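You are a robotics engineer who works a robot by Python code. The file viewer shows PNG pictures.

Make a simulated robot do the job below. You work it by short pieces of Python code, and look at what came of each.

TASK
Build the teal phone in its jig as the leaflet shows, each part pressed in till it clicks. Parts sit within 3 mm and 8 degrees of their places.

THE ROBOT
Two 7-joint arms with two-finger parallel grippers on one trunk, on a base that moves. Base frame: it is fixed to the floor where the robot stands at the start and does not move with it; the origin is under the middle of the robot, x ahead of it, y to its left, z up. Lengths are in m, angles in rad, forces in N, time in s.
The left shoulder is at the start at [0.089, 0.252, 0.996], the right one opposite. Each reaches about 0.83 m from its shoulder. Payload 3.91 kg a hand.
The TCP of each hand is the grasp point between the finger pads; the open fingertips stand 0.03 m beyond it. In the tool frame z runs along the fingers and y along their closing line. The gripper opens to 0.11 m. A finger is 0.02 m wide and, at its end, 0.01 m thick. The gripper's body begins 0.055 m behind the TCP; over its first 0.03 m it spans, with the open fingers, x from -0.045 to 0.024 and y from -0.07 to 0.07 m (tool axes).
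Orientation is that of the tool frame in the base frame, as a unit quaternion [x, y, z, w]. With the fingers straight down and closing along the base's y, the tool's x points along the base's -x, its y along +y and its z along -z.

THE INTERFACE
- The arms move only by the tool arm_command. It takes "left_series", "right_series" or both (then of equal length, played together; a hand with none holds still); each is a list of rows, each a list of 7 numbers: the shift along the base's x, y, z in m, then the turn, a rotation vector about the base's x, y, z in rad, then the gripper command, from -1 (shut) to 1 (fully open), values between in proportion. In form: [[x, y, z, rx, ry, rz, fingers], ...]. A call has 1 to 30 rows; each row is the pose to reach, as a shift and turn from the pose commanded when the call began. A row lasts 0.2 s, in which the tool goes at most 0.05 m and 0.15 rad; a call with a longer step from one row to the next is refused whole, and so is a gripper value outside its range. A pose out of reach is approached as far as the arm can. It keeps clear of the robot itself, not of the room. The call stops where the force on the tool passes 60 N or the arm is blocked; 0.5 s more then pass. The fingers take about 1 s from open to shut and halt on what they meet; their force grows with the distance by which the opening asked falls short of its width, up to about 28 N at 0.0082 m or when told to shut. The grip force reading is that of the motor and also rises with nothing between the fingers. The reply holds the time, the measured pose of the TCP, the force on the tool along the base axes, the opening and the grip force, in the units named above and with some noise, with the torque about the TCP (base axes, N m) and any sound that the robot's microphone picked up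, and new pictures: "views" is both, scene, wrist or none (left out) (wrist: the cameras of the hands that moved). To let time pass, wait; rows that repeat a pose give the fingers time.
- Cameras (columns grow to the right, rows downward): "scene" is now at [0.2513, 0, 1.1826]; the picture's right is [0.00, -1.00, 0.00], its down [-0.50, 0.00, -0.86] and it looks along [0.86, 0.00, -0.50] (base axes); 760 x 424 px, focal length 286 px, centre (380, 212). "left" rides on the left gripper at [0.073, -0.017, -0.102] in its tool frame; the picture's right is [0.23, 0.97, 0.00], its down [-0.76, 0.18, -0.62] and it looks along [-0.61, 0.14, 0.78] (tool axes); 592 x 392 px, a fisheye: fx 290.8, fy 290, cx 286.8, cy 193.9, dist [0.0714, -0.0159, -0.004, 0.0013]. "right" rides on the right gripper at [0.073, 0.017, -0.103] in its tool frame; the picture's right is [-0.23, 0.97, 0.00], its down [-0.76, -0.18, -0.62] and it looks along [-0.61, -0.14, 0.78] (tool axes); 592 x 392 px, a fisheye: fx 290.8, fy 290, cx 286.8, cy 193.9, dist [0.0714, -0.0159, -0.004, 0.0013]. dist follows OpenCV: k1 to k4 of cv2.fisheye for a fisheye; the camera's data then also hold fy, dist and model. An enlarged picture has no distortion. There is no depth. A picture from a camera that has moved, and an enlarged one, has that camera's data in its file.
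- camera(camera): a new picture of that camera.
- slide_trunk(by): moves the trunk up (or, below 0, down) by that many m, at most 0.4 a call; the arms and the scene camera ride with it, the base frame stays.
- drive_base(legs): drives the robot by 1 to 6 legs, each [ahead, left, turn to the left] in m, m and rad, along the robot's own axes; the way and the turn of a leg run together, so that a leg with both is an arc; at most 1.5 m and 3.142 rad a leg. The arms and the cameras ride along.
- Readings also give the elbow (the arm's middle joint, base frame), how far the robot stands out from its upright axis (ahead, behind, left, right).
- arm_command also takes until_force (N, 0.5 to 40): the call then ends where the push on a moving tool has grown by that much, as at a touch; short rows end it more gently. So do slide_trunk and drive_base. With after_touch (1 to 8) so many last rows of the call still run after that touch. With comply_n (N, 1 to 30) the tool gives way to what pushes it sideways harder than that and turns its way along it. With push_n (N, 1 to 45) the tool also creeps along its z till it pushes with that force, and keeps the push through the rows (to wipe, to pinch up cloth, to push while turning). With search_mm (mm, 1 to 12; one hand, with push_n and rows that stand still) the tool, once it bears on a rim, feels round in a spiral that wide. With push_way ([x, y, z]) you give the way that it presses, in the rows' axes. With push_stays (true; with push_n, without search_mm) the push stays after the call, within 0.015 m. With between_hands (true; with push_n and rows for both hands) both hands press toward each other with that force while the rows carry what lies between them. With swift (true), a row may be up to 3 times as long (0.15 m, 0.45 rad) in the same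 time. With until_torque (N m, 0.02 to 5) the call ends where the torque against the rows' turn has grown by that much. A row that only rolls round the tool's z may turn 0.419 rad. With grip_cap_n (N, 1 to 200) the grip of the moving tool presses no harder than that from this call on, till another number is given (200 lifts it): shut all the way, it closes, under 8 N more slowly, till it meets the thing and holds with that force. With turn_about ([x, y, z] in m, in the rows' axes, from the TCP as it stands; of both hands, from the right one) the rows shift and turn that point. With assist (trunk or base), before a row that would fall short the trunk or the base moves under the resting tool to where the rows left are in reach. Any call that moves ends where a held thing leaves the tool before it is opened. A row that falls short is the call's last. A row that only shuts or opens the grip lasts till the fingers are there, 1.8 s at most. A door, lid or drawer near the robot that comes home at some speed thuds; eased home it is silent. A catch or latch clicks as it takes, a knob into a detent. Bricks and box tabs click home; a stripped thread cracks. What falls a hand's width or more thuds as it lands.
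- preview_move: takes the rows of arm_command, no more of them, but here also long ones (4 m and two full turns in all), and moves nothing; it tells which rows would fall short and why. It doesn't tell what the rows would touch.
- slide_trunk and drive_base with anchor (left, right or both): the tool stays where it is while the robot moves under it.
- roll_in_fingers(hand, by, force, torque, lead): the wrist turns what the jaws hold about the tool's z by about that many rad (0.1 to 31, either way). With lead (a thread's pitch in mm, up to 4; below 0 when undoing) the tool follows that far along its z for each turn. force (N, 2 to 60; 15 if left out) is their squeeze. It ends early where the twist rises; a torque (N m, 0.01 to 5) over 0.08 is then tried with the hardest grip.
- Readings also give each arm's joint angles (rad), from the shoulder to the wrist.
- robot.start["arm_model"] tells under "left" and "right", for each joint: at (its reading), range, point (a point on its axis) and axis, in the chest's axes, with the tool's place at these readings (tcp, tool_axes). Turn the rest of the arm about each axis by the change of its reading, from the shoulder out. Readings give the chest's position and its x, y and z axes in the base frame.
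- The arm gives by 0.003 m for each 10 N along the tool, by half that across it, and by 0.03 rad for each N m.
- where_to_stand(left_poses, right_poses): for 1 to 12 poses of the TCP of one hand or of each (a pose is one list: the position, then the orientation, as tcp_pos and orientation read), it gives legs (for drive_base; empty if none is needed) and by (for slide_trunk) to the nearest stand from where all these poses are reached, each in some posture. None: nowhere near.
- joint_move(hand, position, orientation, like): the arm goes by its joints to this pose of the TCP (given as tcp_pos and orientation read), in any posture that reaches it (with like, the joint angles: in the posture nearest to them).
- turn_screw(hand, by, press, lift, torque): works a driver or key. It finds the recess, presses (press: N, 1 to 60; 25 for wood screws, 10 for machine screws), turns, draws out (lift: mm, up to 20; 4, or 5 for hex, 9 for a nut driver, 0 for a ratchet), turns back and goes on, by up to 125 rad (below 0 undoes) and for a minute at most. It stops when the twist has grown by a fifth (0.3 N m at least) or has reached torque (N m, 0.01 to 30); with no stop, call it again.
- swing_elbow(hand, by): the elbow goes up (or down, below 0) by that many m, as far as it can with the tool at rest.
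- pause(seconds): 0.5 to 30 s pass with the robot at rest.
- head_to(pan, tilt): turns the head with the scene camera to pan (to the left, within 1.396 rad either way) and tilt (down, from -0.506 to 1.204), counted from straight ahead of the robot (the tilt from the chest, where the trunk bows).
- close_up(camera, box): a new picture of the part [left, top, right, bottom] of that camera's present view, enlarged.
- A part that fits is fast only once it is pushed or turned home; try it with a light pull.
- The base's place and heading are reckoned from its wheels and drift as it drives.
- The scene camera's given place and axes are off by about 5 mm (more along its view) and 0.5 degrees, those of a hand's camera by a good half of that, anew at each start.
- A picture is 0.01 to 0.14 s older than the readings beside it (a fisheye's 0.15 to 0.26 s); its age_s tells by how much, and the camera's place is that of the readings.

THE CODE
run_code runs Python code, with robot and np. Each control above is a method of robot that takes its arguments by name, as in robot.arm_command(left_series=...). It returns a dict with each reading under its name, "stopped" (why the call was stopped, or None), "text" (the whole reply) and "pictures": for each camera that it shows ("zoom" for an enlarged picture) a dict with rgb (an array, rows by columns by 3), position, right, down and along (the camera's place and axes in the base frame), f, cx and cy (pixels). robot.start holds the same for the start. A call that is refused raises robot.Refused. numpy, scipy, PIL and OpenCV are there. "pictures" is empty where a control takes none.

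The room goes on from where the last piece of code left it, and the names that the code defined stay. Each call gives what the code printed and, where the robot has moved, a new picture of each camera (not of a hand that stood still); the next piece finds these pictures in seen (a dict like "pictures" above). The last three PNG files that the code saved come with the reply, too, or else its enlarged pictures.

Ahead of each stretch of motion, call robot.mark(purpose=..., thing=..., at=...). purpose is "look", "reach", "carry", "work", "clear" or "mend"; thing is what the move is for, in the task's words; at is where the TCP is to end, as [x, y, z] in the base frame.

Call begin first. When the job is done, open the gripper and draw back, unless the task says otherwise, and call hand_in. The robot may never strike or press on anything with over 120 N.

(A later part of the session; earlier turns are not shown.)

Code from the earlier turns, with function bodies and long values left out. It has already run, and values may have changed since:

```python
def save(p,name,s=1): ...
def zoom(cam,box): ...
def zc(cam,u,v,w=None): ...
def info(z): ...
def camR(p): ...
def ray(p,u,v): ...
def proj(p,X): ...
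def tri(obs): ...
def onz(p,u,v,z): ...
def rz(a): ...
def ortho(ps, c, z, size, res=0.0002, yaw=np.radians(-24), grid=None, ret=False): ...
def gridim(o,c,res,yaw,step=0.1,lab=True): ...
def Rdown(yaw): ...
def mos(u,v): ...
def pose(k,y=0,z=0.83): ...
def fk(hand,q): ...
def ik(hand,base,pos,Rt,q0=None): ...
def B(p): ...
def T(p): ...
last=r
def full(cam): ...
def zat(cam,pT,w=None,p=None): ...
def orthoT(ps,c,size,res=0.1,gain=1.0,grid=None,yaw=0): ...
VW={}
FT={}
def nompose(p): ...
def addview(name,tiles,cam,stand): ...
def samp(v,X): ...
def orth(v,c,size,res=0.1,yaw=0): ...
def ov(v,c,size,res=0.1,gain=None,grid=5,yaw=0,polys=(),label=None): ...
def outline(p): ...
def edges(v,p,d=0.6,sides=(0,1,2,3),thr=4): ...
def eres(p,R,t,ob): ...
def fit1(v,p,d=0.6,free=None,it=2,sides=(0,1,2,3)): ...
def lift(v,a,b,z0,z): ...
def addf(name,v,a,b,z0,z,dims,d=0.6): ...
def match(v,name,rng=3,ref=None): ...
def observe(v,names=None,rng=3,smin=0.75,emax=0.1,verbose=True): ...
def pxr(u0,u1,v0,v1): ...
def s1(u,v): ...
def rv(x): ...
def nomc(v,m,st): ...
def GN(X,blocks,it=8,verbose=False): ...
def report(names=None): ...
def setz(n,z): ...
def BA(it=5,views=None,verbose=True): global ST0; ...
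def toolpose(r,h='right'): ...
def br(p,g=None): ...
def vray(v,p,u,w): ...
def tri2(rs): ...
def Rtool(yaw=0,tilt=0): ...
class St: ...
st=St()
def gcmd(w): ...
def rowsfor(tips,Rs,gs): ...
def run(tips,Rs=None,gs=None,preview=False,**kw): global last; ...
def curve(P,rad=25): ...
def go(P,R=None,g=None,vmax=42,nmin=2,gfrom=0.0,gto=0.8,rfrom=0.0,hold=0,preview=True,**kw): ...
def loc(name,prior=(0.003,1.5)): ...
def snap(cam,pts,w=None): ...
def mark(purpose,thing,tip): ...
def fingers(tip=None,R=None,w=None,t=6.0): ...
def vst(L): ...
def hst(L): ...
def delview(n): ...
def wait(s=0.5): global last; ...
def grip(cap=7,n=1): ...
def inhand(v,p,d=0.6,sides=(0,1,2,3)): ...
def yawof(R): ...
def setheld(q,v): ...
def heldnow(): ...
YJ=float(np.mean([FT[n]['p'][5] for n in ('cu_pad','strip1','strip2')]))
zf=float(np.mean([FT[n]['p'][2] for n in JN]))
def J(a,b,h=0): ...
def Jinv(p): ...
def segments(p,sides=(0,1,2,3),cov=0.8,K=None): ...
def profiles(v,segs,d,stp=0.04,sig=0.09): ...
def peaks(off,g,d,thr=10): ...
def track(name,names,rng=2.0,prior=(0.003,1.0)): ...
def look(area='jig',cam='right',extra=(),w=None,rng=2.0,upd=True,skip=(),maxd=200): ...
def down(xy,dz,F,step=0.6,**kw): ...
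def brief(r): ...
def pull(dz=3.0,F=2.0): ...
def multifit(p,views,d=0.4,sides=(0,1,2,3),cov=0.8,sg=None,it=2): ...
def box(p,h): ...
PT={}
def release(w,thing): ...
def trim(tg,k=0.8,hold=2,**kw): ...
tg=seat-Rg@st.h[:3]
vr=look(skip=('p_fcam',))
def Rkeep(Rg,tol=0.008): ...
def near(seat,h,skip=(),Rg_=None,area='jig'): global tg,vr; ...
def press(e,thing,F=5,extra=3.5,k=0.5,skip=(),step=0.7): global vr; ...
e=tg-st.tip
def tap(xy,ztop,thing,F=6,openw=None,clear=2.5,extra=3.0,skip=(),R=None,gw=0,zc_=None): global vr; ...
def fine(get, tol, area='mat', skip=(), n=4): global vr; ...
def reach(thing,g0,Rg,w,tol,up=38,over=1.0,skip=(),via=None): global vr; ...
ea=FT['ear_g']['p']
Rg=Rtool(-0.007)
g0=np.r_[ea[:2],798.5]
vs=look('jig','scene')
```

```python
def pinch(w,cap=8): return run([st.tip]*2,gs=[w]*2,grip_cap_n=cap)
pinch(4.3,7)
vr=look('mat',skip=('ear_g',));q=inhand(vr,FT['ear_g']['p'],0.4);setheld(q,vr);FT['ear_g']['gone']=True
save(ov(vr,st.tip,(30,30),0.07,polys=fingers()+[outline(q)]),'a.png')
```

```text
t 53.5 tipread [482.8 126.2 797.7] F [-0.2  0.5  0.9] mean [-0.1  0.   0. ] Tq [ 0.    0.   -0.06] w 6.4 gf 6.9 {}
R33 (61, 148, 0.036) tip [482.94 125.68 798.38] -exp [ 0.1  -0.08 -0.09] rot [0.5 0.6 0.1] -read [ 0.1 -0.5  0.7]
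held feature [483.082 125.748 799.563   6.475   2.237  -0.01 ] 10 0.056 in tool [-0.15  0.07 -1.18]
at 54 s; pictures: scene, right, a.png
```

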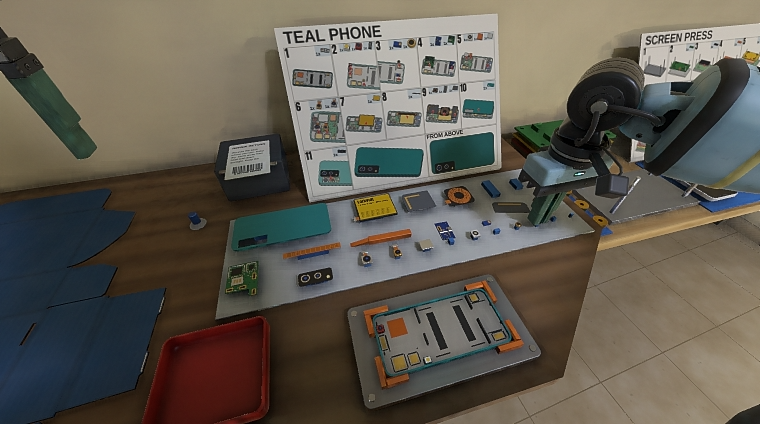

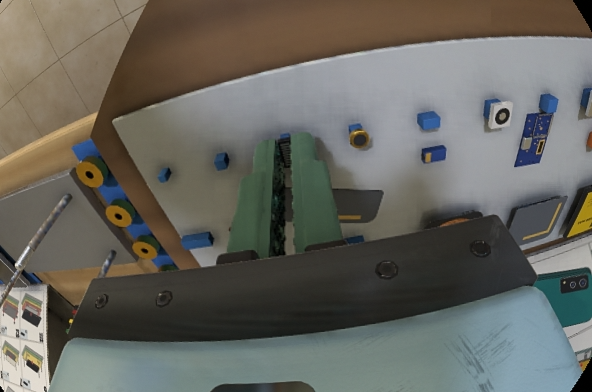

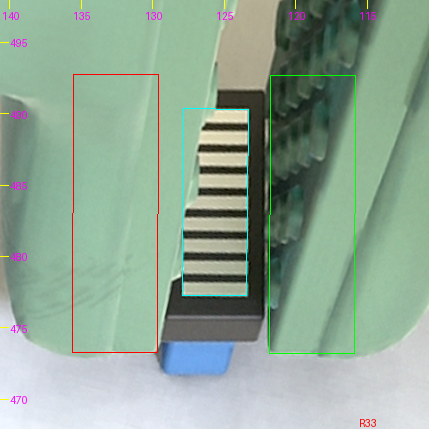

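```python
def carry(thing,seat,Rg,h,up=35,skip=(),via=None,vmax=45):
    global vr,tg
    tg=seat-Rg@st.h[:3];mark('carry',thing,tg);zt=max(st.tip[2],tg[2])+up
    go([np.r_[st.tip[:2],zt]]+(via or [])+[np.r_[tg[:2],zt],tg+[0,0,h]],R=Rg,hold=3,vmax=vmax,rfrom=0.1)
    vr=look(skip=skip);tg=seat-st.R@st.h[:3];print('to go',(tg-st.tip).round(2));return tg-st.tip
seat=FT['p_ear']['p'][:3]+[0,0,3.3];Rg=Rtool(YJ-st.h[5])
e=carry('earpiece',seat,Rg,5.5,skip=('p_ear',))
q=inhand(vr,heldnow(),0.4)
assert last['right_grip_width']>0.006 and np.abs(q[:3]-heldnow()[:3]).max()<0.25
e=fine(lambda:seat-st.R@st.h[:3]+[0,0,2.8],[0.25,0.25,0.45],'jig',('p_ear',))
save(ov(vr,J(2,72,3),(36,36),0.08,polys=fingers()+[outline(FT['p_ear']['p'])]),'a.png')
```

```text
t 57.4 tipread [348.6 440.6 806.9] F [-0.6 -0.1 -0.6] mean [ 0.1  0.2 -0.1] Tq [-0.04  0.04 -0.03] w 6.4 gf 7.0 {}
R34 (105, 118, 0.042) tip [349.79 441.86 807.53] -exp [-1.78 -0.4  -0.11] rot [-0.6  4.5  3. ] -read [1.2 1.3 0.6]
to go [ 1.78  0.4  -5.39]
held feature [349.965 441.891 808.709   6.454   2.205  -0.021] 12 0.107 in tool [-0.17  0.03 -1.18]
t 58.1 tipread [350.8 442.2 804. ] F [ 0.1  0.7 -0.1] mean [ 0.9  0.5 -0.1] Tq [ 0.04 -0.   -0.01] w 6.4 gf 7.2 {}
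R35 (104, 118, 0.043) tip [351.04 441.68 804.71] -exp [-0.17 -0.37 -0.58] rot [ 0.1 -0.8  0.6] -read [ 0.2 -0.5  0.7]
t 58.8 tipread [351.  442.2 804. ] F [0.7 0.7 0.2] mean [0.3 0.4 0.1] Tq [-0.01 -0.02 -0.03] w 6.4 gf 7.3 {}
R36 (105, 118, 0.042) tip [351.04 441.69 804.7 ] -exp [-0.27 -0.28 -0.02] rot [ 0.   0.2 -0.2] -read [ 0.  -0.6  0.7]
t 59.5 tipread [351.6 441.9 805.5] F [ 0.3  0.6 -1.1] mean [-0.   0.1  0.2] Tq [-0.02  0.01  0.01] w 6.4 gf 6.7 {}
R37 (106, 118, 0.039) tip [351.99 442.39 804.68] -exp [ 0.69  0.41 -0.01] rot [-0.5  0.8  1.6] -read [ 0.4  0.5 -0.8]
t 60.2 tipread [351.6 441.9 805.5] F [-0.5  0.8 -0.6] mean [-0.3 -0.1 -0.1] Tq [-0.01  0.01  0.02] w 6.4 gf 7.2 {}
R38 (107, 118, 0.04) tip [352.02 442.35 804.68] -exp [ 0.24 -0.04 -0.01] rot [ 0.3 -0.3 -0.1] -read [ 0.4  0.4 -0.8]
to go [-0.45 -0.09  0.26]
at 60 s; pictures: scene, right, a.png
```

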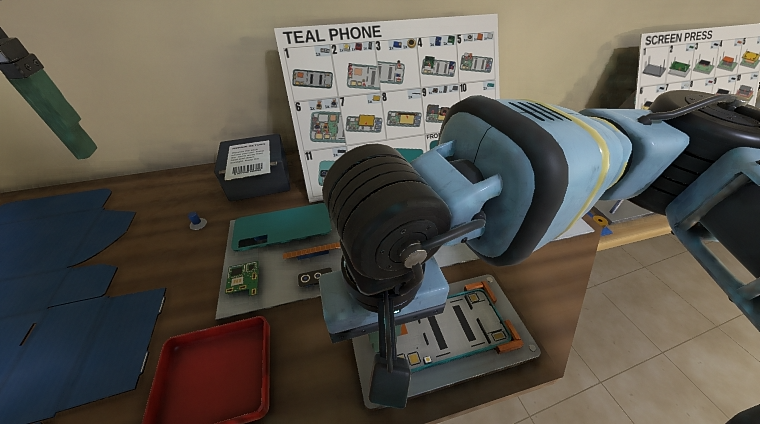

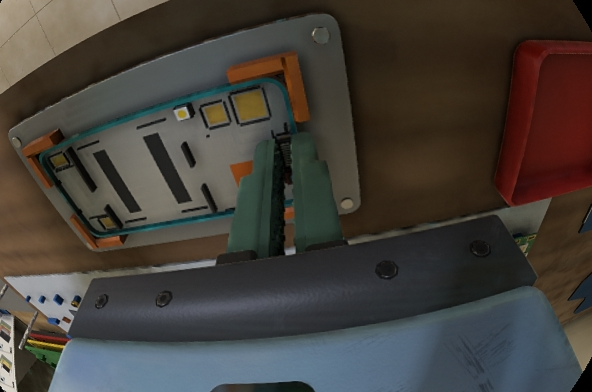

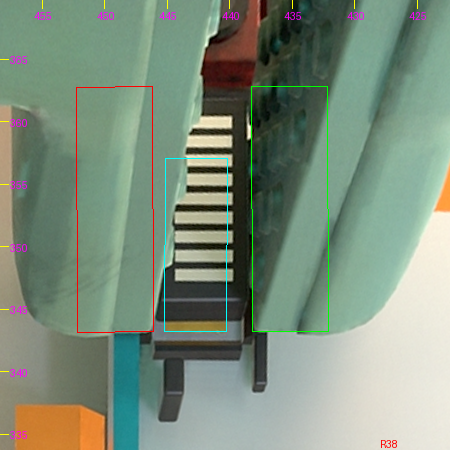

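```python
run([st.tip]*2,gs=[11,11])
vr=look(skip=('p_ear',))
p=np.r_[seat,6.48,2.28,YJ];q,ob,er=fit1(vr,p,0.7);print((q-p).round(3),er)
save(ov(vr,J(2,72,3.3),(30,30),0.06,polys=[outline(np.r_[seat,8,3.5,YJ])]),'a.png')
```

```text
t 61.0 tipread [351.3 442.5 804. ] F [-0.5  0.1  0.9] mean [-0.2  0.   0.1] Tq [ 0.01 -0.01  0.01] w 10.9 gf 0.1 {}
R39 (105, 118, 0.03) tip [351.34 442.52 804.76] -exp [-0.68  0.17  0.09] rot [ 0.3 -0.9 -0.7] -read [ 0.  -0.   0.8]
[-0.568 -0.122  0.     0.075  0.01   0.013] 0.027400591079028196
at 61 s; pictures: scene, right, a.png
```

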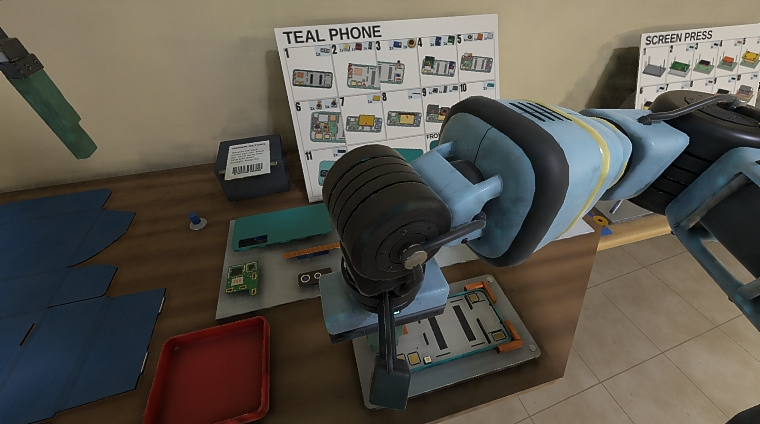

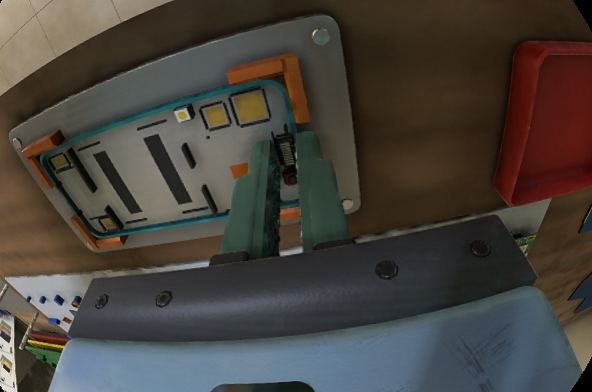

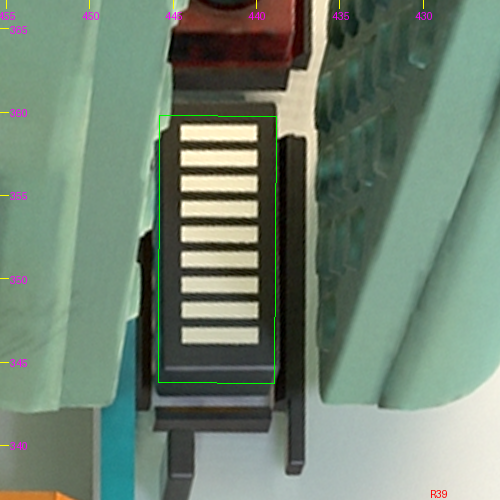

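```python
r=tap(J(2.3,68.3),zf+3.8,'earpiece',skip=('p_ear',),clear=3.2,extra=3.5)
save(ov(vr,J(2,70,3.3),(36,30),0.1,polys=fingers()+[outline(np.r_[seat,8,3.5,YJ])]),'a.png')
```

```text
t 62.4 tipread [353.  435.9 806.4] F [0.1 0.1 0.1] mean  Tq [-0.02  0.01  0.  ] w 0.0 gf 7.9 {}
t 64.5 tipread [353.2 436.3 803.6] F [-0.  -0.4  1.5] mean  Tq [0.01 0.04 0.02] w 0.0 gf 8.4 {'stopped': 'stopped in row 8 (right hand): the force on the tool changed by as much as was asked', 'heard': 'snap'}
R40 (107, 118, 0.039) tip [353.02 437.08 803.9 ] -exp [ 0.83  0.09 -0.31] rot [1.2 0.8 0.3] -read [-0.2  0.8  0.3]
tipJ [ 3.32 68.7   3.89]
at 65 s; pictures: scene, right, a.png
```

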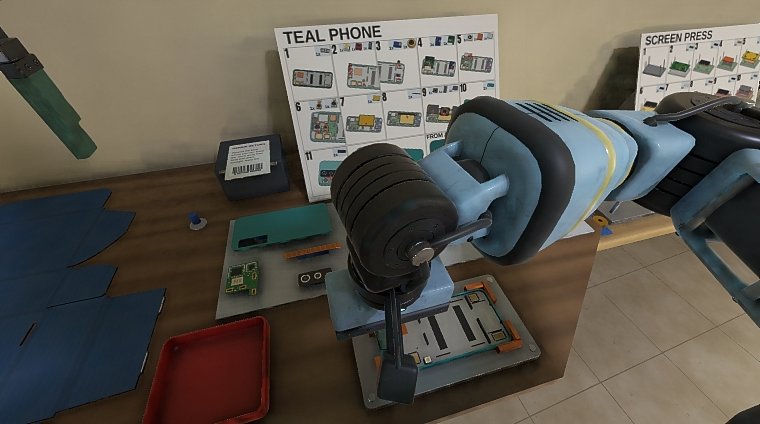

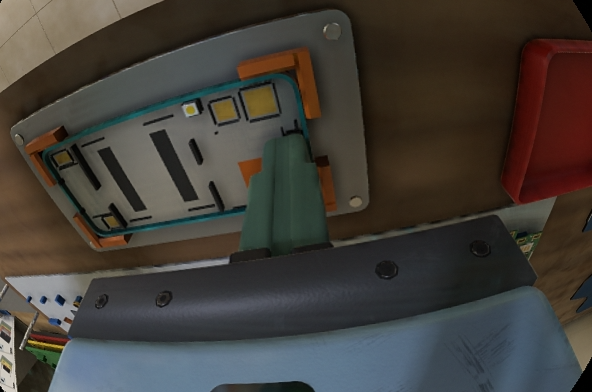

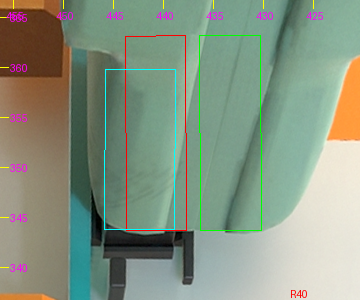

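```python
FT['p_ear']['gone']=True
FT['ear_in']=dict(p=np.r_[FT['p_ear']['p'][:3]+[0,0,3.3],6.48,2.28,YJ],ref='S3',jig=True)
Rg=Rtool(-0.007);g0=np.array([507.3,207.75,790.7])
reach('jack',g0,Rg,21,[1.5,0.6,0.4])
vs=look('jig','scene')
save(hst([ov(vr,st.tip,(40,30),0.1,polys=fingers()+box(PT['jack'],4.5)),ov(vs,J(5,68,3.3),(30,30),0.1,polys=[outline(FT['ear_in']['p'])])]),'a.png')
```

```text
t 68.2 tipread [506.7 207.  792. ] F [-0.8 -0.4 -0.2] mean [-0.1  0.1 -0.1] Tq [-0.02  0.02 -0.04] w 21.3 gf 0.0 {}
R41 (88, 176, 0.055) tip [506.82 206.48 792.28] -exp [-0.48 -1.27  0.58] rot [ 3.4 -3.5 -0.9] -read [ 0.1 -0.5  0.3]
t 68.9 tipread [507.  205.8 791. ] F [ 0.4  0.2 -0.6] mean [-0.2 -0.2  0. ] Tq [0.01 0.01 0.03] w 21.3 gf 0.0 {}
R42 (88, 176, 0.057) tip [507.14 207.59 791.52] -exp [0.32 0.19 0.47] rot [ 0.1 -0.4  0.2] -read [0.1 1.8 0.5]
t 69.6 tipread [506.9 205.9 791. ] F [ 0.3 -0.4  0.2] mean [-0.5 -0.  -0.1] Tq [ 0.01  0.01 -0.01] w 21.3 gf 0.1 {}
R43 (86, 176, 0.057) tip [507.08 207.55 791.47] -exp [-0.07 -0.04  0.42] rot [-0.   0.3  0. ] -read [0.2 1.7 0.5]
t 70.3 tipread [506.9 205.8 791. ] F [ 0.5 -0.3 -0.5] mean [-0.5 -0.1 -0.1] Tq [-0.02 -0.02  0.  ] w 21.3 gf 0.0 {}
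R44 (89, 176, 0.054) tip [507.09 207.53 791.52] -exp [ 0.01 -0.02  0.47] rot [ 0.2 -0.4 -0.2] -read [0.2 1.8 0.5]
t 71.0 tipread [506.9 207.2 789.9] F [-0.6 -0.5  1. ] mean [ 0.4 -0.   0.2] Tq [0.01 0.02 0.01] w 21.3 gf 0.1 {}
R45 (82, 176, 0.045) tip [507.36 208.27 790.09] -exp [ 0.28  0.74 -0.96] rot [-0.2  0.4 -0.2] -read [0.4 1.1 0.2]
to go [-0.06 -0.52  0.61]
S46 (125, 126, 0.027)
at 71 s; pictures: scene, right, a.png
```

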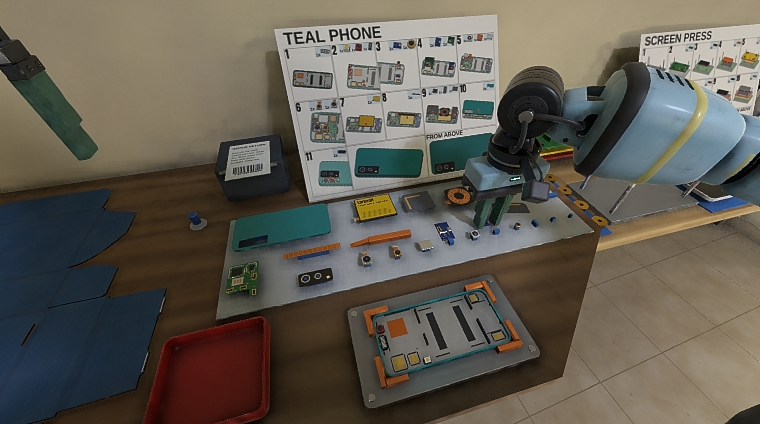

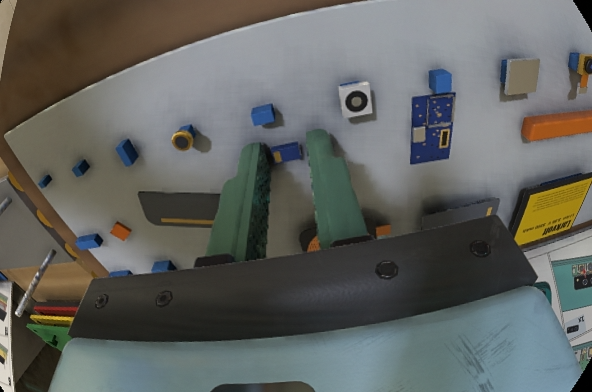

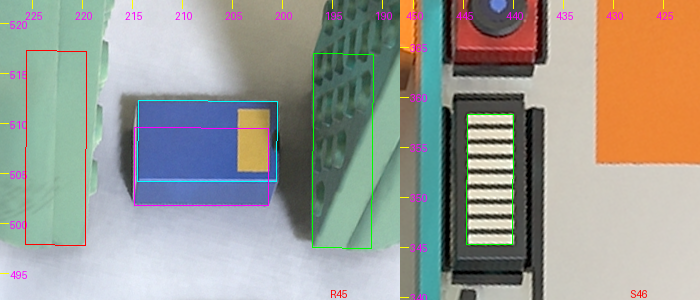

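```python
def fine(get,tol,area='mat',skip=(),n=3):
    global vr
    for i in range(n):
        e=get()-st.tip
        if (np.abs(e)<=tol).all(): break
        c=e*(0.85 if i==0 else 0.8)
        if abs(e[2])>1.5: c[2]=e[2]-np.sign(e[2])*0.15
        run(([st.tip+c*0.6] if np.linalg.norm(c)>2.5 else [])+[st.tip+c]*3);vr=look(area,skip=skip)
    e=get()-st.tip;print('to go',e.round(2));return e
def take(feat,wpart,sq=2.7,cap=8,d=0.8,sides=(0,1,2,3),skip=()):
    global vr
    pinch(wpart-sq,cap)
    vr=look('mat',skip=(feat,)+tuple(skip));q=inhand(vr,FT[feat]['p'],d,sides);setheld(q,vr)
    for n in (feat,)+tuple(skip): FT[n]['gone']=True
    print('moved by',(q-FT[feat]['p']).round(3))
    assert wpart-1.8<last['right_grip_width']*1000<wpart+0.8 and last['right_grasp_force']>2,'grip'
    return q
def still(d=0.4,sides=(0,1,2,3)):
    q=inhand(vr,heldnow(),d,sides);assert last['right_grasp_force']>2 and np.abs(q[:3]-heldnow()[:3]).max()<0.3,'slip';return q
take('jack_l',14)
seat=FT['p_jack']['p'][:3]+rz(YJ)@np.array([0,-4.6,4.6]);Rg=Rtool(YJ)
print(FT['jack_l']['p'][:3]-PT['jack'][:3],st.h)
seat=FT['p_jack']['p'][:3]+rz(YJ)@np.array([0,st.h[1]-0.1,4.6])
e=carry('jack',seat,Rg,6.3,skip=('p_jack',));still()
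e=fine(lambda:seat-st.R@st.h[:3]+[0,0,3.9],[0.45,0.45,0.6],'jig',('p_jack',))
save(ov(vr,J(-27,-67,4.5),(46,36),0.08,polys=fingers()+[outline(FT['p_jack']['p'])]),'a.png')
```

```text
t 72.0 tipread [506.8 207.2 789.8] F [-0.4  0.7  0.4] mean [-0.  -0.1  0. ] Tq [0.05 0.   0.  ] w 13.7 gf 8.3 {}
R47 (74, 168, 0.042) tip [507.27 208.13 789.91] -exp [-0.1  -0.15 -0.17] rot [-0.   0.2  0.2] -read [0.4 1.  0.1]
held feature [507.322 203.282 791.759   3.832   2.023  -0.005] 11 0.038 in tool [-0.1  -4.84 -1.86]
moved by [-0.001  0.101  0.     0.715  0.408  0.006]
[ 0.0375 -4.5034  0.1349] [-0.1003 -4.8365 -1.8628  3.8323  2.0227  0.0026]
t 75.3 tipread [321.3 300.9 809.6] F [-0.3  0.5 -0.8] mean [-0.1 -0.1  0.2] Tq [-0.    0.03  0.01] w 13.7 gf 8.3 {}
R48 (104, 118, 0.04) tip [321.95 301.44 808.76] -exp [ 0.1   0.04 -0.3 ] rot [-3.9 -2.9 -0.9] -read [ 0.7  0.6 -0.8]
to go [-0.09 -0.05 -6.02]
held feature [322.02  296.637 810.64    3.859   2.007  -0.013] 12 0.032 in tool [-0.11 -4.81 -1.86]
t 76.0 tipread [321.7 302.1 806.7] F [-0.2  0.9  0.3] mean [ 0.1  0.  -0. ] Tq [ 0.04 -0.01  0.  ] w 13.7 gf 7.9 {}
R49 (101, 118, 0.039) tip [322.21 302.52 806.89] -exp [0.34 1.12 0.1 ] rot [0.2 0.  0.6] -read [0.5 0.4 0.2]
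t 76.7 tipread [320.  301.3 807. ] F [-0.4 -0.4 -0.6] mean [ 0.1  0.3 -0.4] Tq [ 0.06  0.01 -0.01] w 13.7 gf 7.8 {}
R50 (102, 118, 0.04) tip [321.93 301.43 807.02] -exp [-0.   -0.19  0.33] rot [-0.6 -1.  -1. ] -read [1.9 0.1 0. ]
to go [-0.06 -0.04 -0.38]
at 77 s; pictures: scene, right, a.png
```

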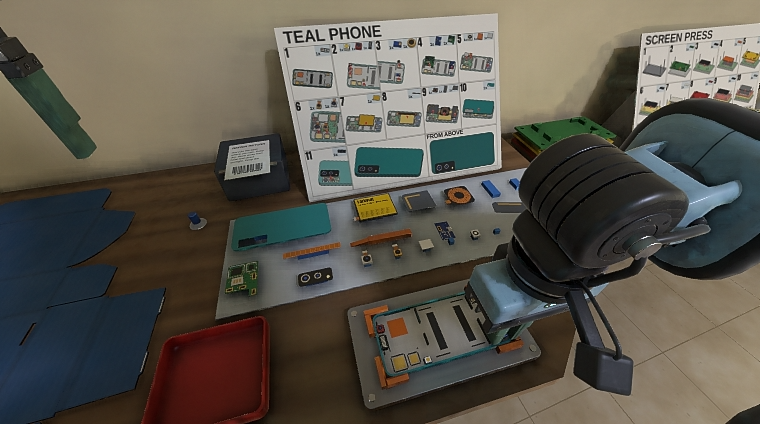

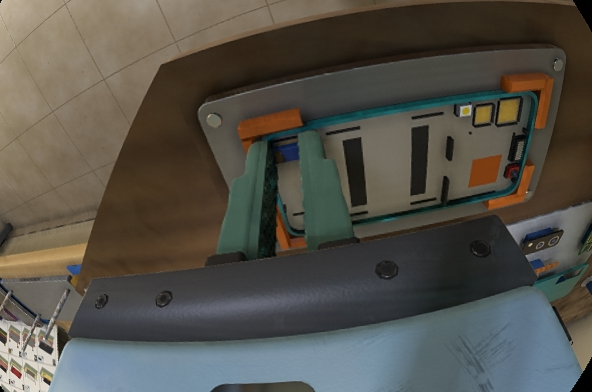

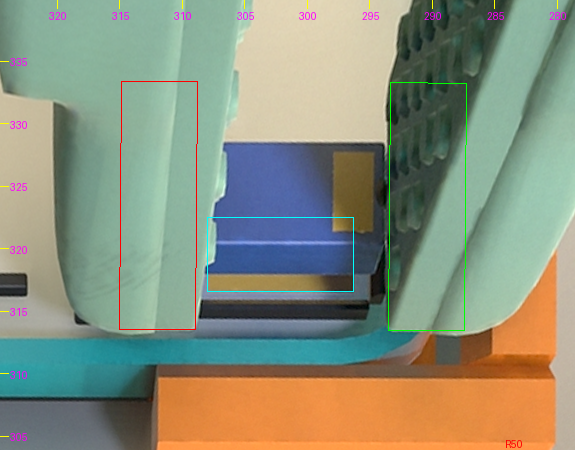

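```python
def letin(w,p,skip=(),d=0.8,sides=(0,1,2,3)):
    global vr
    run([st.tip]*2,gs=[w,w]);vr=look(skip=skip)
    q,ob,er=fit1(vr,p,d,sides=sides);print('lies off by',(q-p).round(3),len(ob),round(er,3));return q-p
dq=letin(18,np.r_[seat+[0,0.2,1.0],3.12,1.61,YJ],('p_jack',),0.45)
save(ov(vr,J(-27,-67,5.5),(30,24),0.06,polys=[outline(np.r_[FT['p_jack']['p'][:3]+[0,0,5.5],4,7,YJ])]),'a.png')
```

```text
t 77.5 tipread [320.  301.3 807. ] F [-0.8  0.5  0.7] mean [ 0.1  0.1 -0.1] Tq [-0.01  0.01  0.03] w 18.6 gf 0.1 {}
R51 (104, 118, 0.037) tip [321.87 301.48 807.04] -exp [-0.06  0.05  0.02] rot [-0.2  0.6 -0.1] -read [1.9 0.2 0. ]
lies off by [ 0.235  0.229  0.    -0.026 -0.036 -0.008] 12 0.011
at 78 s; pictures: scene, right, a.png
```

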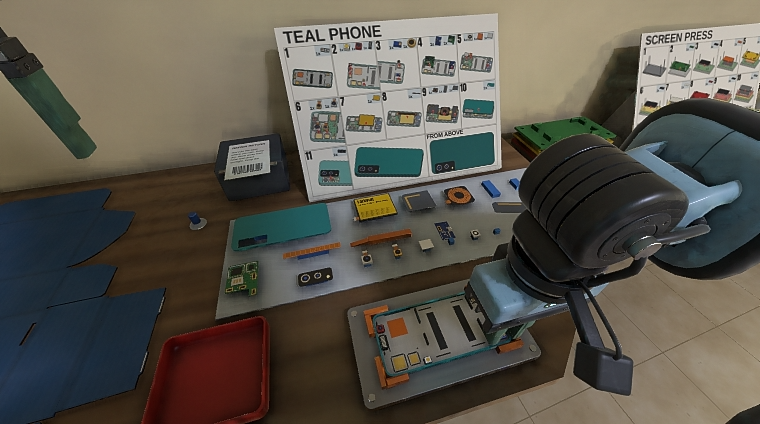

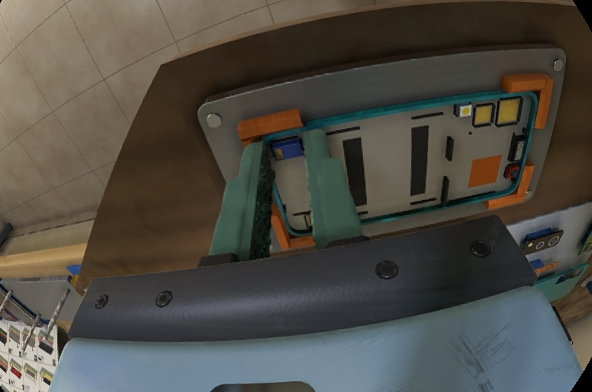

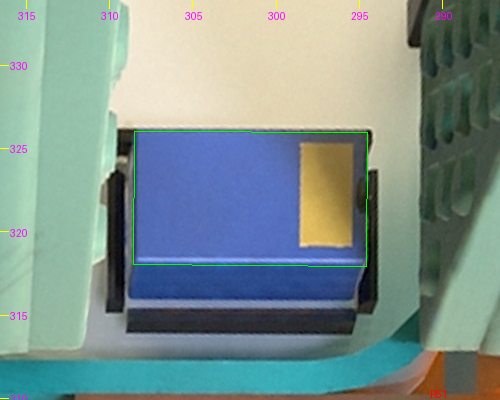

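```python
r=tap(J(-26,-66.7),zf+5.0,'jack',skip=('p_jack',),clear=3.2,extra=3.5)
save(ov(vr,J(-27,-67,4.5),(30,24),0.15),'a.png')
```

```text
t 79.3 tipread [323.  300.8 806.4] F [0.  0.  0.1] mean  Tq [-0.    0.03 -0.01] w 0.1 gf 21.7 {}
t 81.1 tipread [322.5 300.8 804.8] F [1.3 0.  0.2] mean  Tq [-0.01 -0.04 -0.01] w 0.1 gf 22.0 {'stopped': 'stopped in row 7 (right hand): the force on the tool changed by as much as was asked', 'heard': 'snap'}
R52 (102, 118, 0.041) tip [322.73 300.17 804.98] -exp [ 0.36 -1.66 -1.64] rot [ 1.6  0.6 -0.3] -read [ 0.2 -0.6  0.2]
tipJ [-26.17 -68.38   4.96]
at 81 s; pictures: scene, right, a.png
```

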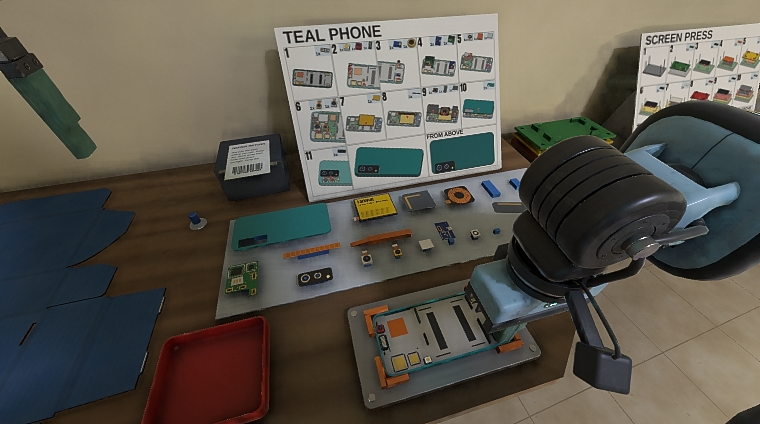

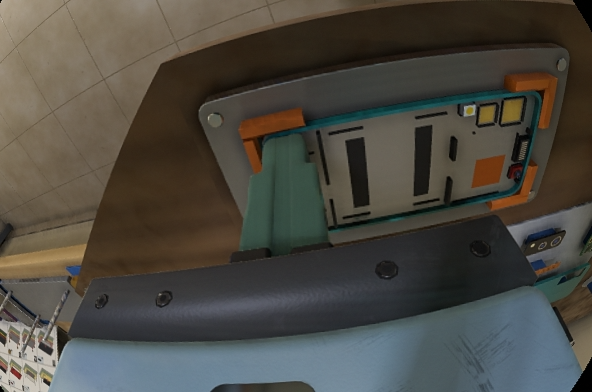

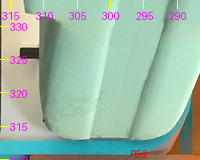

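```python
FT['p_jack']['gone']=True
m=FT['motor_d']['p'];Rg=Rtool(YJ);g0=np.r_[m[:2],798.1]
reach('vibration motor',g0,Rg,17,[1.5,0.7,0.5],over=0.3)
vs=look('jig','scene');A=ov(vs,J(-27,-67,4.5),(30,30),0.1,polys=[outline(np.r_[FT['p_jack']['p'][:3]+[0,0,4.5],4,7,YJ])])
q,ob,er=fit1(vs,np.r_[J(-26.93,-71.55,4.6),3.12,1.61,YJ],0.4);print(Jinv(q),er);FT['jack_in']=dict(p=q,ref='S3',jig=True)
take('motor_d',10,d=0.8)
seat=FT['p_motor']['p'][:3]+[0,0,3.35]
e=carry('vibration motor',seat,Rg,6.3,skip=('p_motor',));still()
e=fine(lambda:np.r_[(seat-st.R@st.h[:3])[:2],zf+6.1],[0.45,0.45,0.6],'jig',('p_motor',))
save(hst([A,ov(vr,J(28,-62,3.3),(46,36),0.1,polys=fingers()+[outline(FT['p_motor']['p'])])]),'a.png')
```

```text
t 84.4 tipread [483.8 163.3 798.2] F [0.4 0.2 0.5] mean [ 0.  -0.1 -0.3] Tq [-0.03 -0.   -0.02] w 17.1 gf 0.1 {}
R53 (60, 148, 0.043) tip [483.61 163.53 798.81] -exp [0.45 0.82 0.41] rot [-2.1  1.3 -0.9] -read [-0.2  0.3  0.6]
t 85.1 tipread [483.5 162.2 796.7] F [-0.4  0.2  0.3] mean [ 0.4  0.3 -0. ] Tq [ 0.04 -0.02  0.02] w 17.1 gf 0.0 {}
R54 (59, 148, 0.051) tip [483.3  162.46 797.84] -exp [ 0.07 -0.37 -0.37] rot [ 0.8 -0.3 -0.5] -read [-0.2  0.3  1.1]
to go [-0.14  0.25  0.26]
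S55 (117, 118, 0.026)
[-26.9322 -71.6743   4.6   ] 0.02302053395272357
t 86.6 tipread [483.4 162.1 796.7] F [ 0.6  0.4 -0.4] mean [ 0.1 -0.  -0.2] Tq [ 0.02 -0.01 -0.01] w 9.0 gf 6.4 {}
R56 (45, 136, 0.062) tip [483.32 162.53 797.78] -exp [ 0.01  0.07 -0.05] rot [-0.6  0.2  0.4] -read [-0.1  0.4  1.1]
held feature [483.29  162.607 799.536   3.407] 12 0.022 in tool [ 0.03  0.08 -1.75]
moved by [ 0.123 -0.103  0.     0.012]
t 89.7 tipread [374.2 305.3 807.2] F [-0.   0.5  0.3] mean [-0.1 -0.2  0.4] Tq [ 0.05 -0.01  0.01] w 9.1 gf 6.6 {}
R57 (108, 118, 0.031) tip [375.85 306.13 808.22] -exp [-1.44  0.03  0.31] rot [-1.9  0.5 -1.5] -read [1.7 0.9 1. ]
to go [ 1.44 -0.03 -6.61]
held feature [375.365 306.109 809.975   3.243] 11 0.212 in tool [ 0.49 -0.02 -1.75]
Traceback (most recent call last):
  File "code60", line 9, in <module>
    e=carry('vibration motor',seat,Rg,6.3,skip=('p_motor',));still()
                                                             ~~~~~^^
  File "code57", line 20, in still
    q=inhand(vr,heldnow(),d,sides);assert last['right_grasp_force']>2 and np.abs(q[:3]-heldnow()[:3]).max()<0.3,'slip';return q
                                          ^^^^^^^^^^^^^^^^^^^^^^^^^^^^^^^^^^^^^^^^^^^^^^^^^^^^^^^^^^^^^^^^^^^^^
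AssertionError: slip
at 90 s; pictures: scene, right, 633_zoom.png, 634_zoom.png, 635_zoom.png
```

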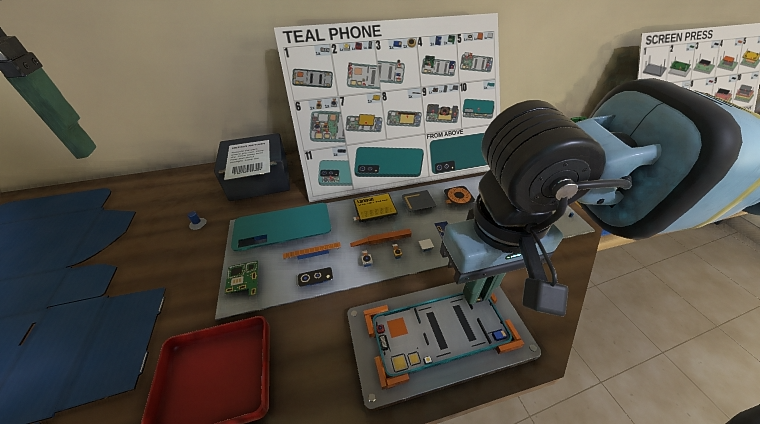

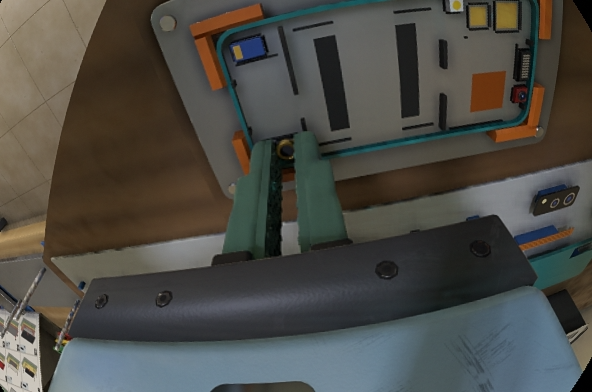

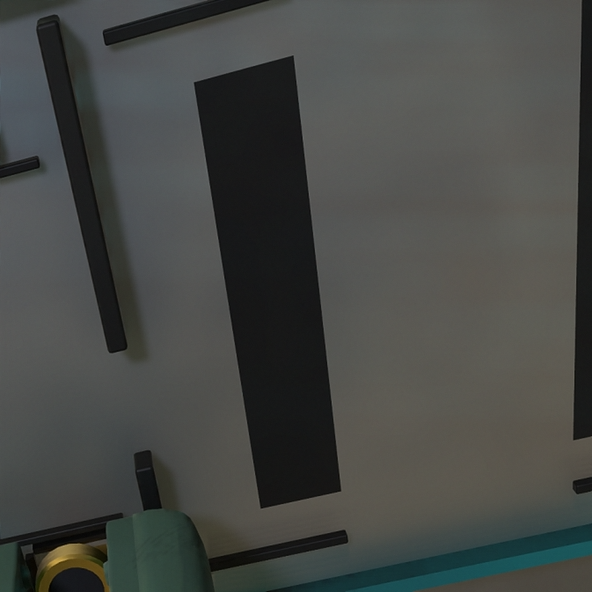

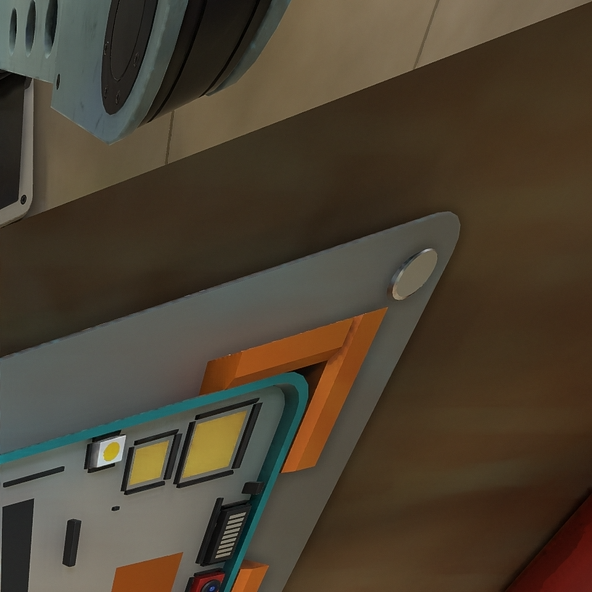

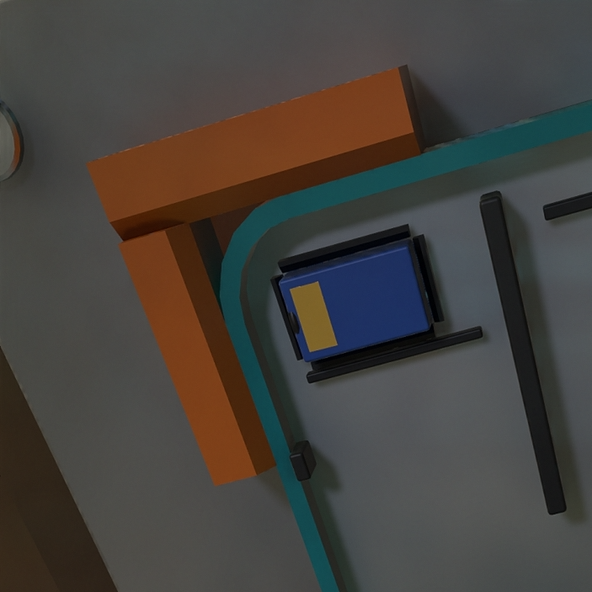

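```python
def ovt(v,size=(24,26),res=0.05,dz=0,polys=()):
    V=VW[v];return ov(v,V['tip']+[0,0,dz],size,res,grid=0,yaw=yawof(V['Rt']),polys=polys)
save(hst([ovt(v,dz=1.75) for v in ('R54','R56','R57')]),'a.png')
```

```text
at 90 s; pictures: a.png
```

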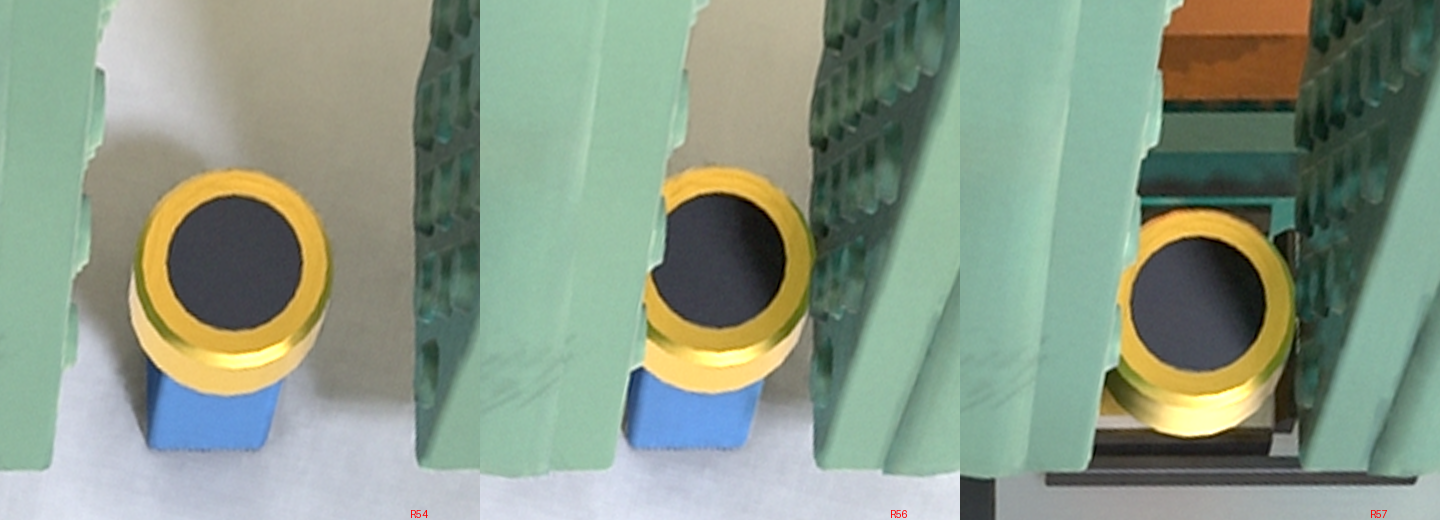

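```python
p=heldnow();p[0]-=2.1;q=inhand(vr,p,0.5);setheld(q,vr)
e=np.r_[(seat-st.R@st.h[:3])[:2],zf+6.2]-st.tip;print(e)
run([st.tip+e*0.6]+[st.tip+e]*3);vr=look(skip=('p_motor',))
q=inhand(vr,heldnow(),1.0);print('off seat',q[:3]-seat)
save(ovt(vr,dz=1.75,res=0.08,polys=[outline(q)]),'a.png')
```

```text
held feature [373.645 306.234 809.975   3.416] 12 0.003 in tool [ 2.21  0.09 -1.75]
[ 3.6179 -0.0607 -2.0057]
t 90.6 tipread [379.3 306.5 804.5] F [-2.2 -0.8  1.2] mean [-2.1 -0.6  1.1] Tq [0.02 0.03 0.  ] w 9.1 gf 7.1 {}
R58 (108, 118, 0.033) tip [379.17 306.55 805.85] -exp [-0.3   0.48 -0.36] rot [0.3 2.7 0.8] -read [-0.1  0.   1.4]
held feature [376.982 306.665 807.611   3.414] 12 0.004 in tool [ 2.19  0.1  -1.75]
off seat [-0.2803  0.4912  4.2426]
at 91 s; pictures: scene, right, a.png
```

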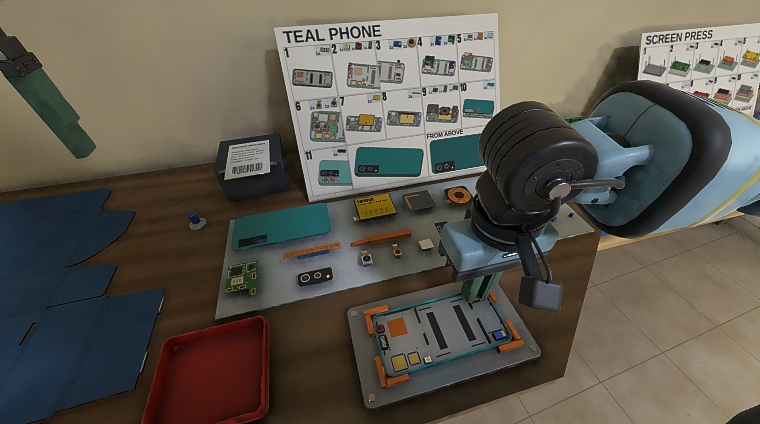

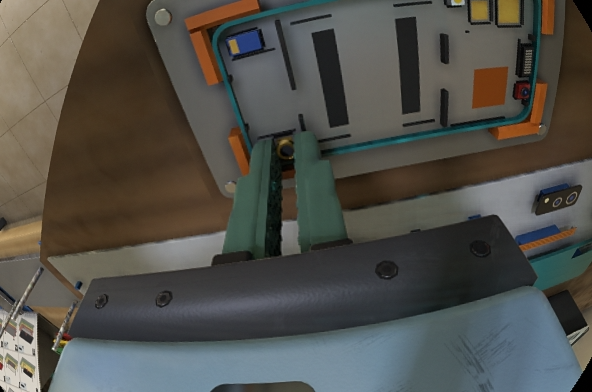

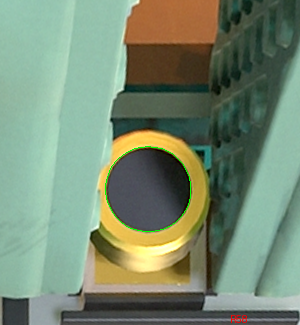

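```python
run([st.tip+[0,-0.55,0.5]]*3);vr=look(skip=('p_motor',))
q=inhand(vr,heldnow(),1.0);print('off seat',q[:3]-seat)
if np.abs(q[:2]-seat[:2]).max()<0.5:
    dq=letin(13.5,np.r_[seat+[0,0,1.0],3.41],('p_motor',),0.9)
save(ov(vr,J(28,-62,4.3),(26,24),0.06,polys=[outline(np.r_[seat+[0,0,1.0],3.41])]),'a.png')
```

```text
t 91.3 tipread [378.9 305.4 806.1] F [-1.6 -0.1  1. ] mean [-1.2  0.4  1.2] Tq [0.03 0.03 0.  ] w 9.1 gf 6.1 {}
R59 (109, 118, 0.033) tip [379.7  305.53 806.39] -exp [ 0.53 -0.47  0.03] rot [ 1.4 -1.2 -0. ] -read [0.8 0.1 0.3]
held feature [377.493 305.649 808.142   3.416] 12 0.003 in tool [ 2.21  0.1  -1.75]
off seat [ 0.2298 -0.5247  4.774 ]
at 91 s; pictures: scene, a.png
```

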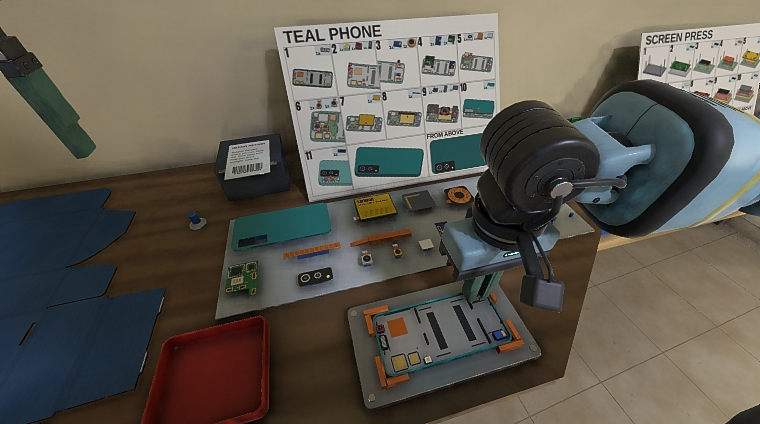

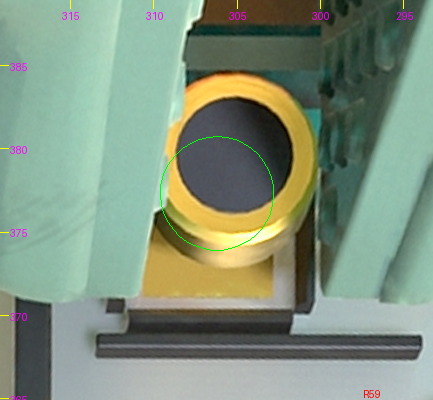

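```python
run([st.tip+[-0.15,0.3,0]]*3);vr=look(skip=('p_motor',))
q=inhand(vr,heldnow(),1.0);print('off seat',q[:3]-seat)
if np.abs(q[:2]-seat[:2]).max()<0.6:
    dq=letin(13.5,np.r_[seat+[0,0,1.0],3.41],('p_motor',),0.9)
save(ov(vr,J(28,-62,4.3),(26,24),0.06,polys=[outline(np.r_[seat+[0,0,1.0],3.41])]),'a.png')
```

```text
t 92.0 tipread [379.1 305.8 806.2] F [-0.1  0.2 -0.2] mean [-0.3 -0.4  0.2] Tq [-0.01  0.01 -0.01] w 9.1 gf 6.3 {}
R60 (108, 118, 0.034) tip [380.06 306.5  806.44] -exp [0.52 0.67 0.05] rot [-1.7 -1.1 -0.7] -read [1.  0.7 0.2]
held feature [377.866 306.621 808.192   3.42 ] 12 0.002 in tool [ 2.2   0.1  -1.75]
off seat [0.6035 0.4475 4.8241]
at 92 s; pictures: scene, a.png
```

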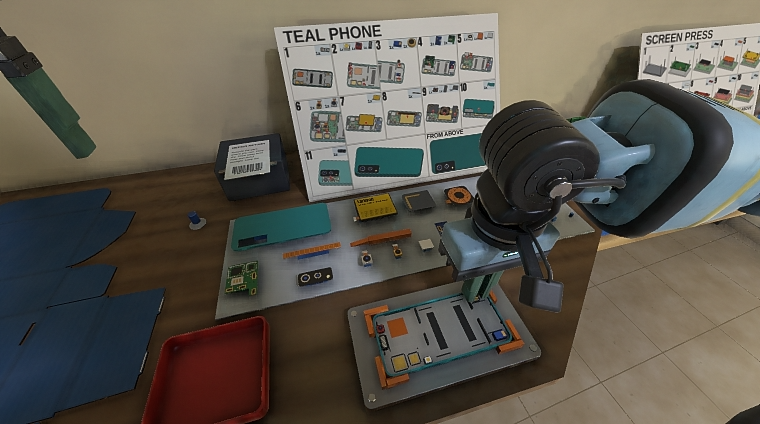

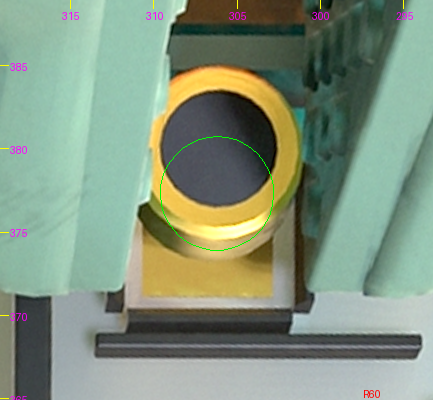

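```python
run([st.tip+[-0.55,-0.1,-0.1]]*3);vr=look(skip=('p_motor',))
q=inhand(vr,heldnow(),1.0);print('off seat',q[:3]-seat)
if np.abs(q[:2]-seat[:2]).max()<0.55:
    dq=letin(13.5,np.r_[seat+[0,0,1.0],3.41],('p_motor',),0.9)
save(ov(vr,J(28,-62,4.3),(26,24),0.06,polys=[outline(np.r_[seat+[0,0,1.0],3.41])]),'a.png')
```

```text
t 92.8 tipread [378.8 306.6 804.7] F [-0.   0.1  0.5] mean [-0.5 -0.6 -0. ] Tq [-0.01  0.01 -0.01] w 9.1 gf 6.2 {}
R61 (105, 118, 0.035) tip [378.8  306.25 805.62] -exp [-0.71 -0.15 -0.72] rot [ 0.1 -0.8 -0.2] -read [-0.  -0.3  0.9]
held feature [376.604 306.372 807.366   3.419] 12 0.002 in tool [ 2.2   0.1  -1.75]
off seat [-0.6586  0.1988  3.9974]
at 93 s; pictures: scene, a.png
```

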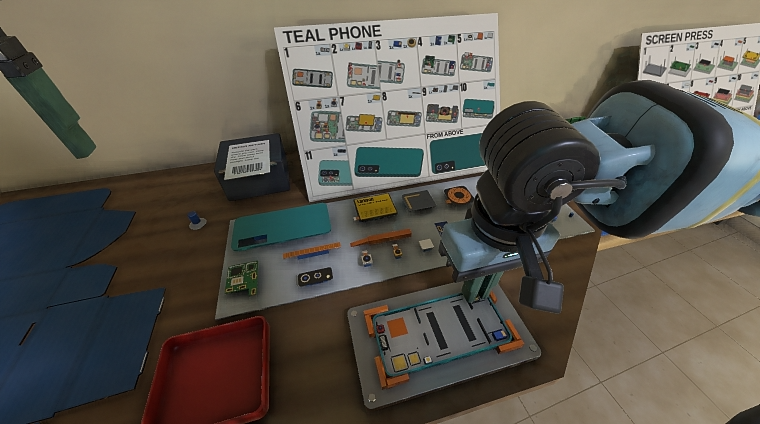

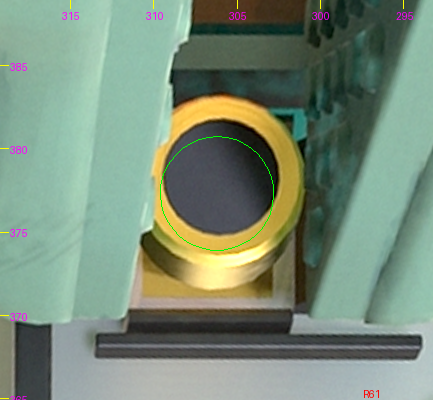

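```python
run([st.tip+[0.35,0,0]]*3);vr=look(skip=('p_motor',))
q=inhand(vr,heldnow(),1.0);print('off seat',q[:3]-seat)
if np.abs(q[:2]-seat[:2]).max()<0.7:
    dq=letin(13.5,np.r_[seat+[0,0,1.0],3.41],('p_motor',),0.9)
save(ov(vr,J(28,-62,4.3),(26,24),0.06,polys=[outline(np.r_[seat+[0,0,1.0],3.41])]),'a.png')
```

```text
t 93.5 tipread [378.9 305.4 806.7] F [0.4 0.1 0.4] mean [-0.3  0.4 -0.1] Tq [0.01 0.02 0.02] w 9.1 gf 6.1 {}
R62 (106, 118, 0.032) tip [379.31 306.1  806.99] -exp [ 0.16 -0.15  1.38] rot [0.7 0.8 0.3] -read [0.4 0.7 0.3]
held feature [377.109 306.21  808.743   3.418] 12 0.002 in tool [ 2.21  0.1  -1.75]
off seat [-0.1541  0.0365  5.3744]
t 94.3 tipread [379.  305.4 806.8] F [-0.4  0.1  0.6] mean [0.2 0.4 0.1] Tq [-0.03 -0.03  0.  ] w 13.3 gf 0.1 {}
R63 (106, 118, 0.032) tip [379.32 306.11 807.22] -exp [0.   0.01 0.23] rot [-0.3 -0.   0.1] -read [0.3 0.7 0.4]
lies off by [-0.105  0.002  0.     0.008] 12 0.003
at 94 s; pictures: scene, right, a.png
```

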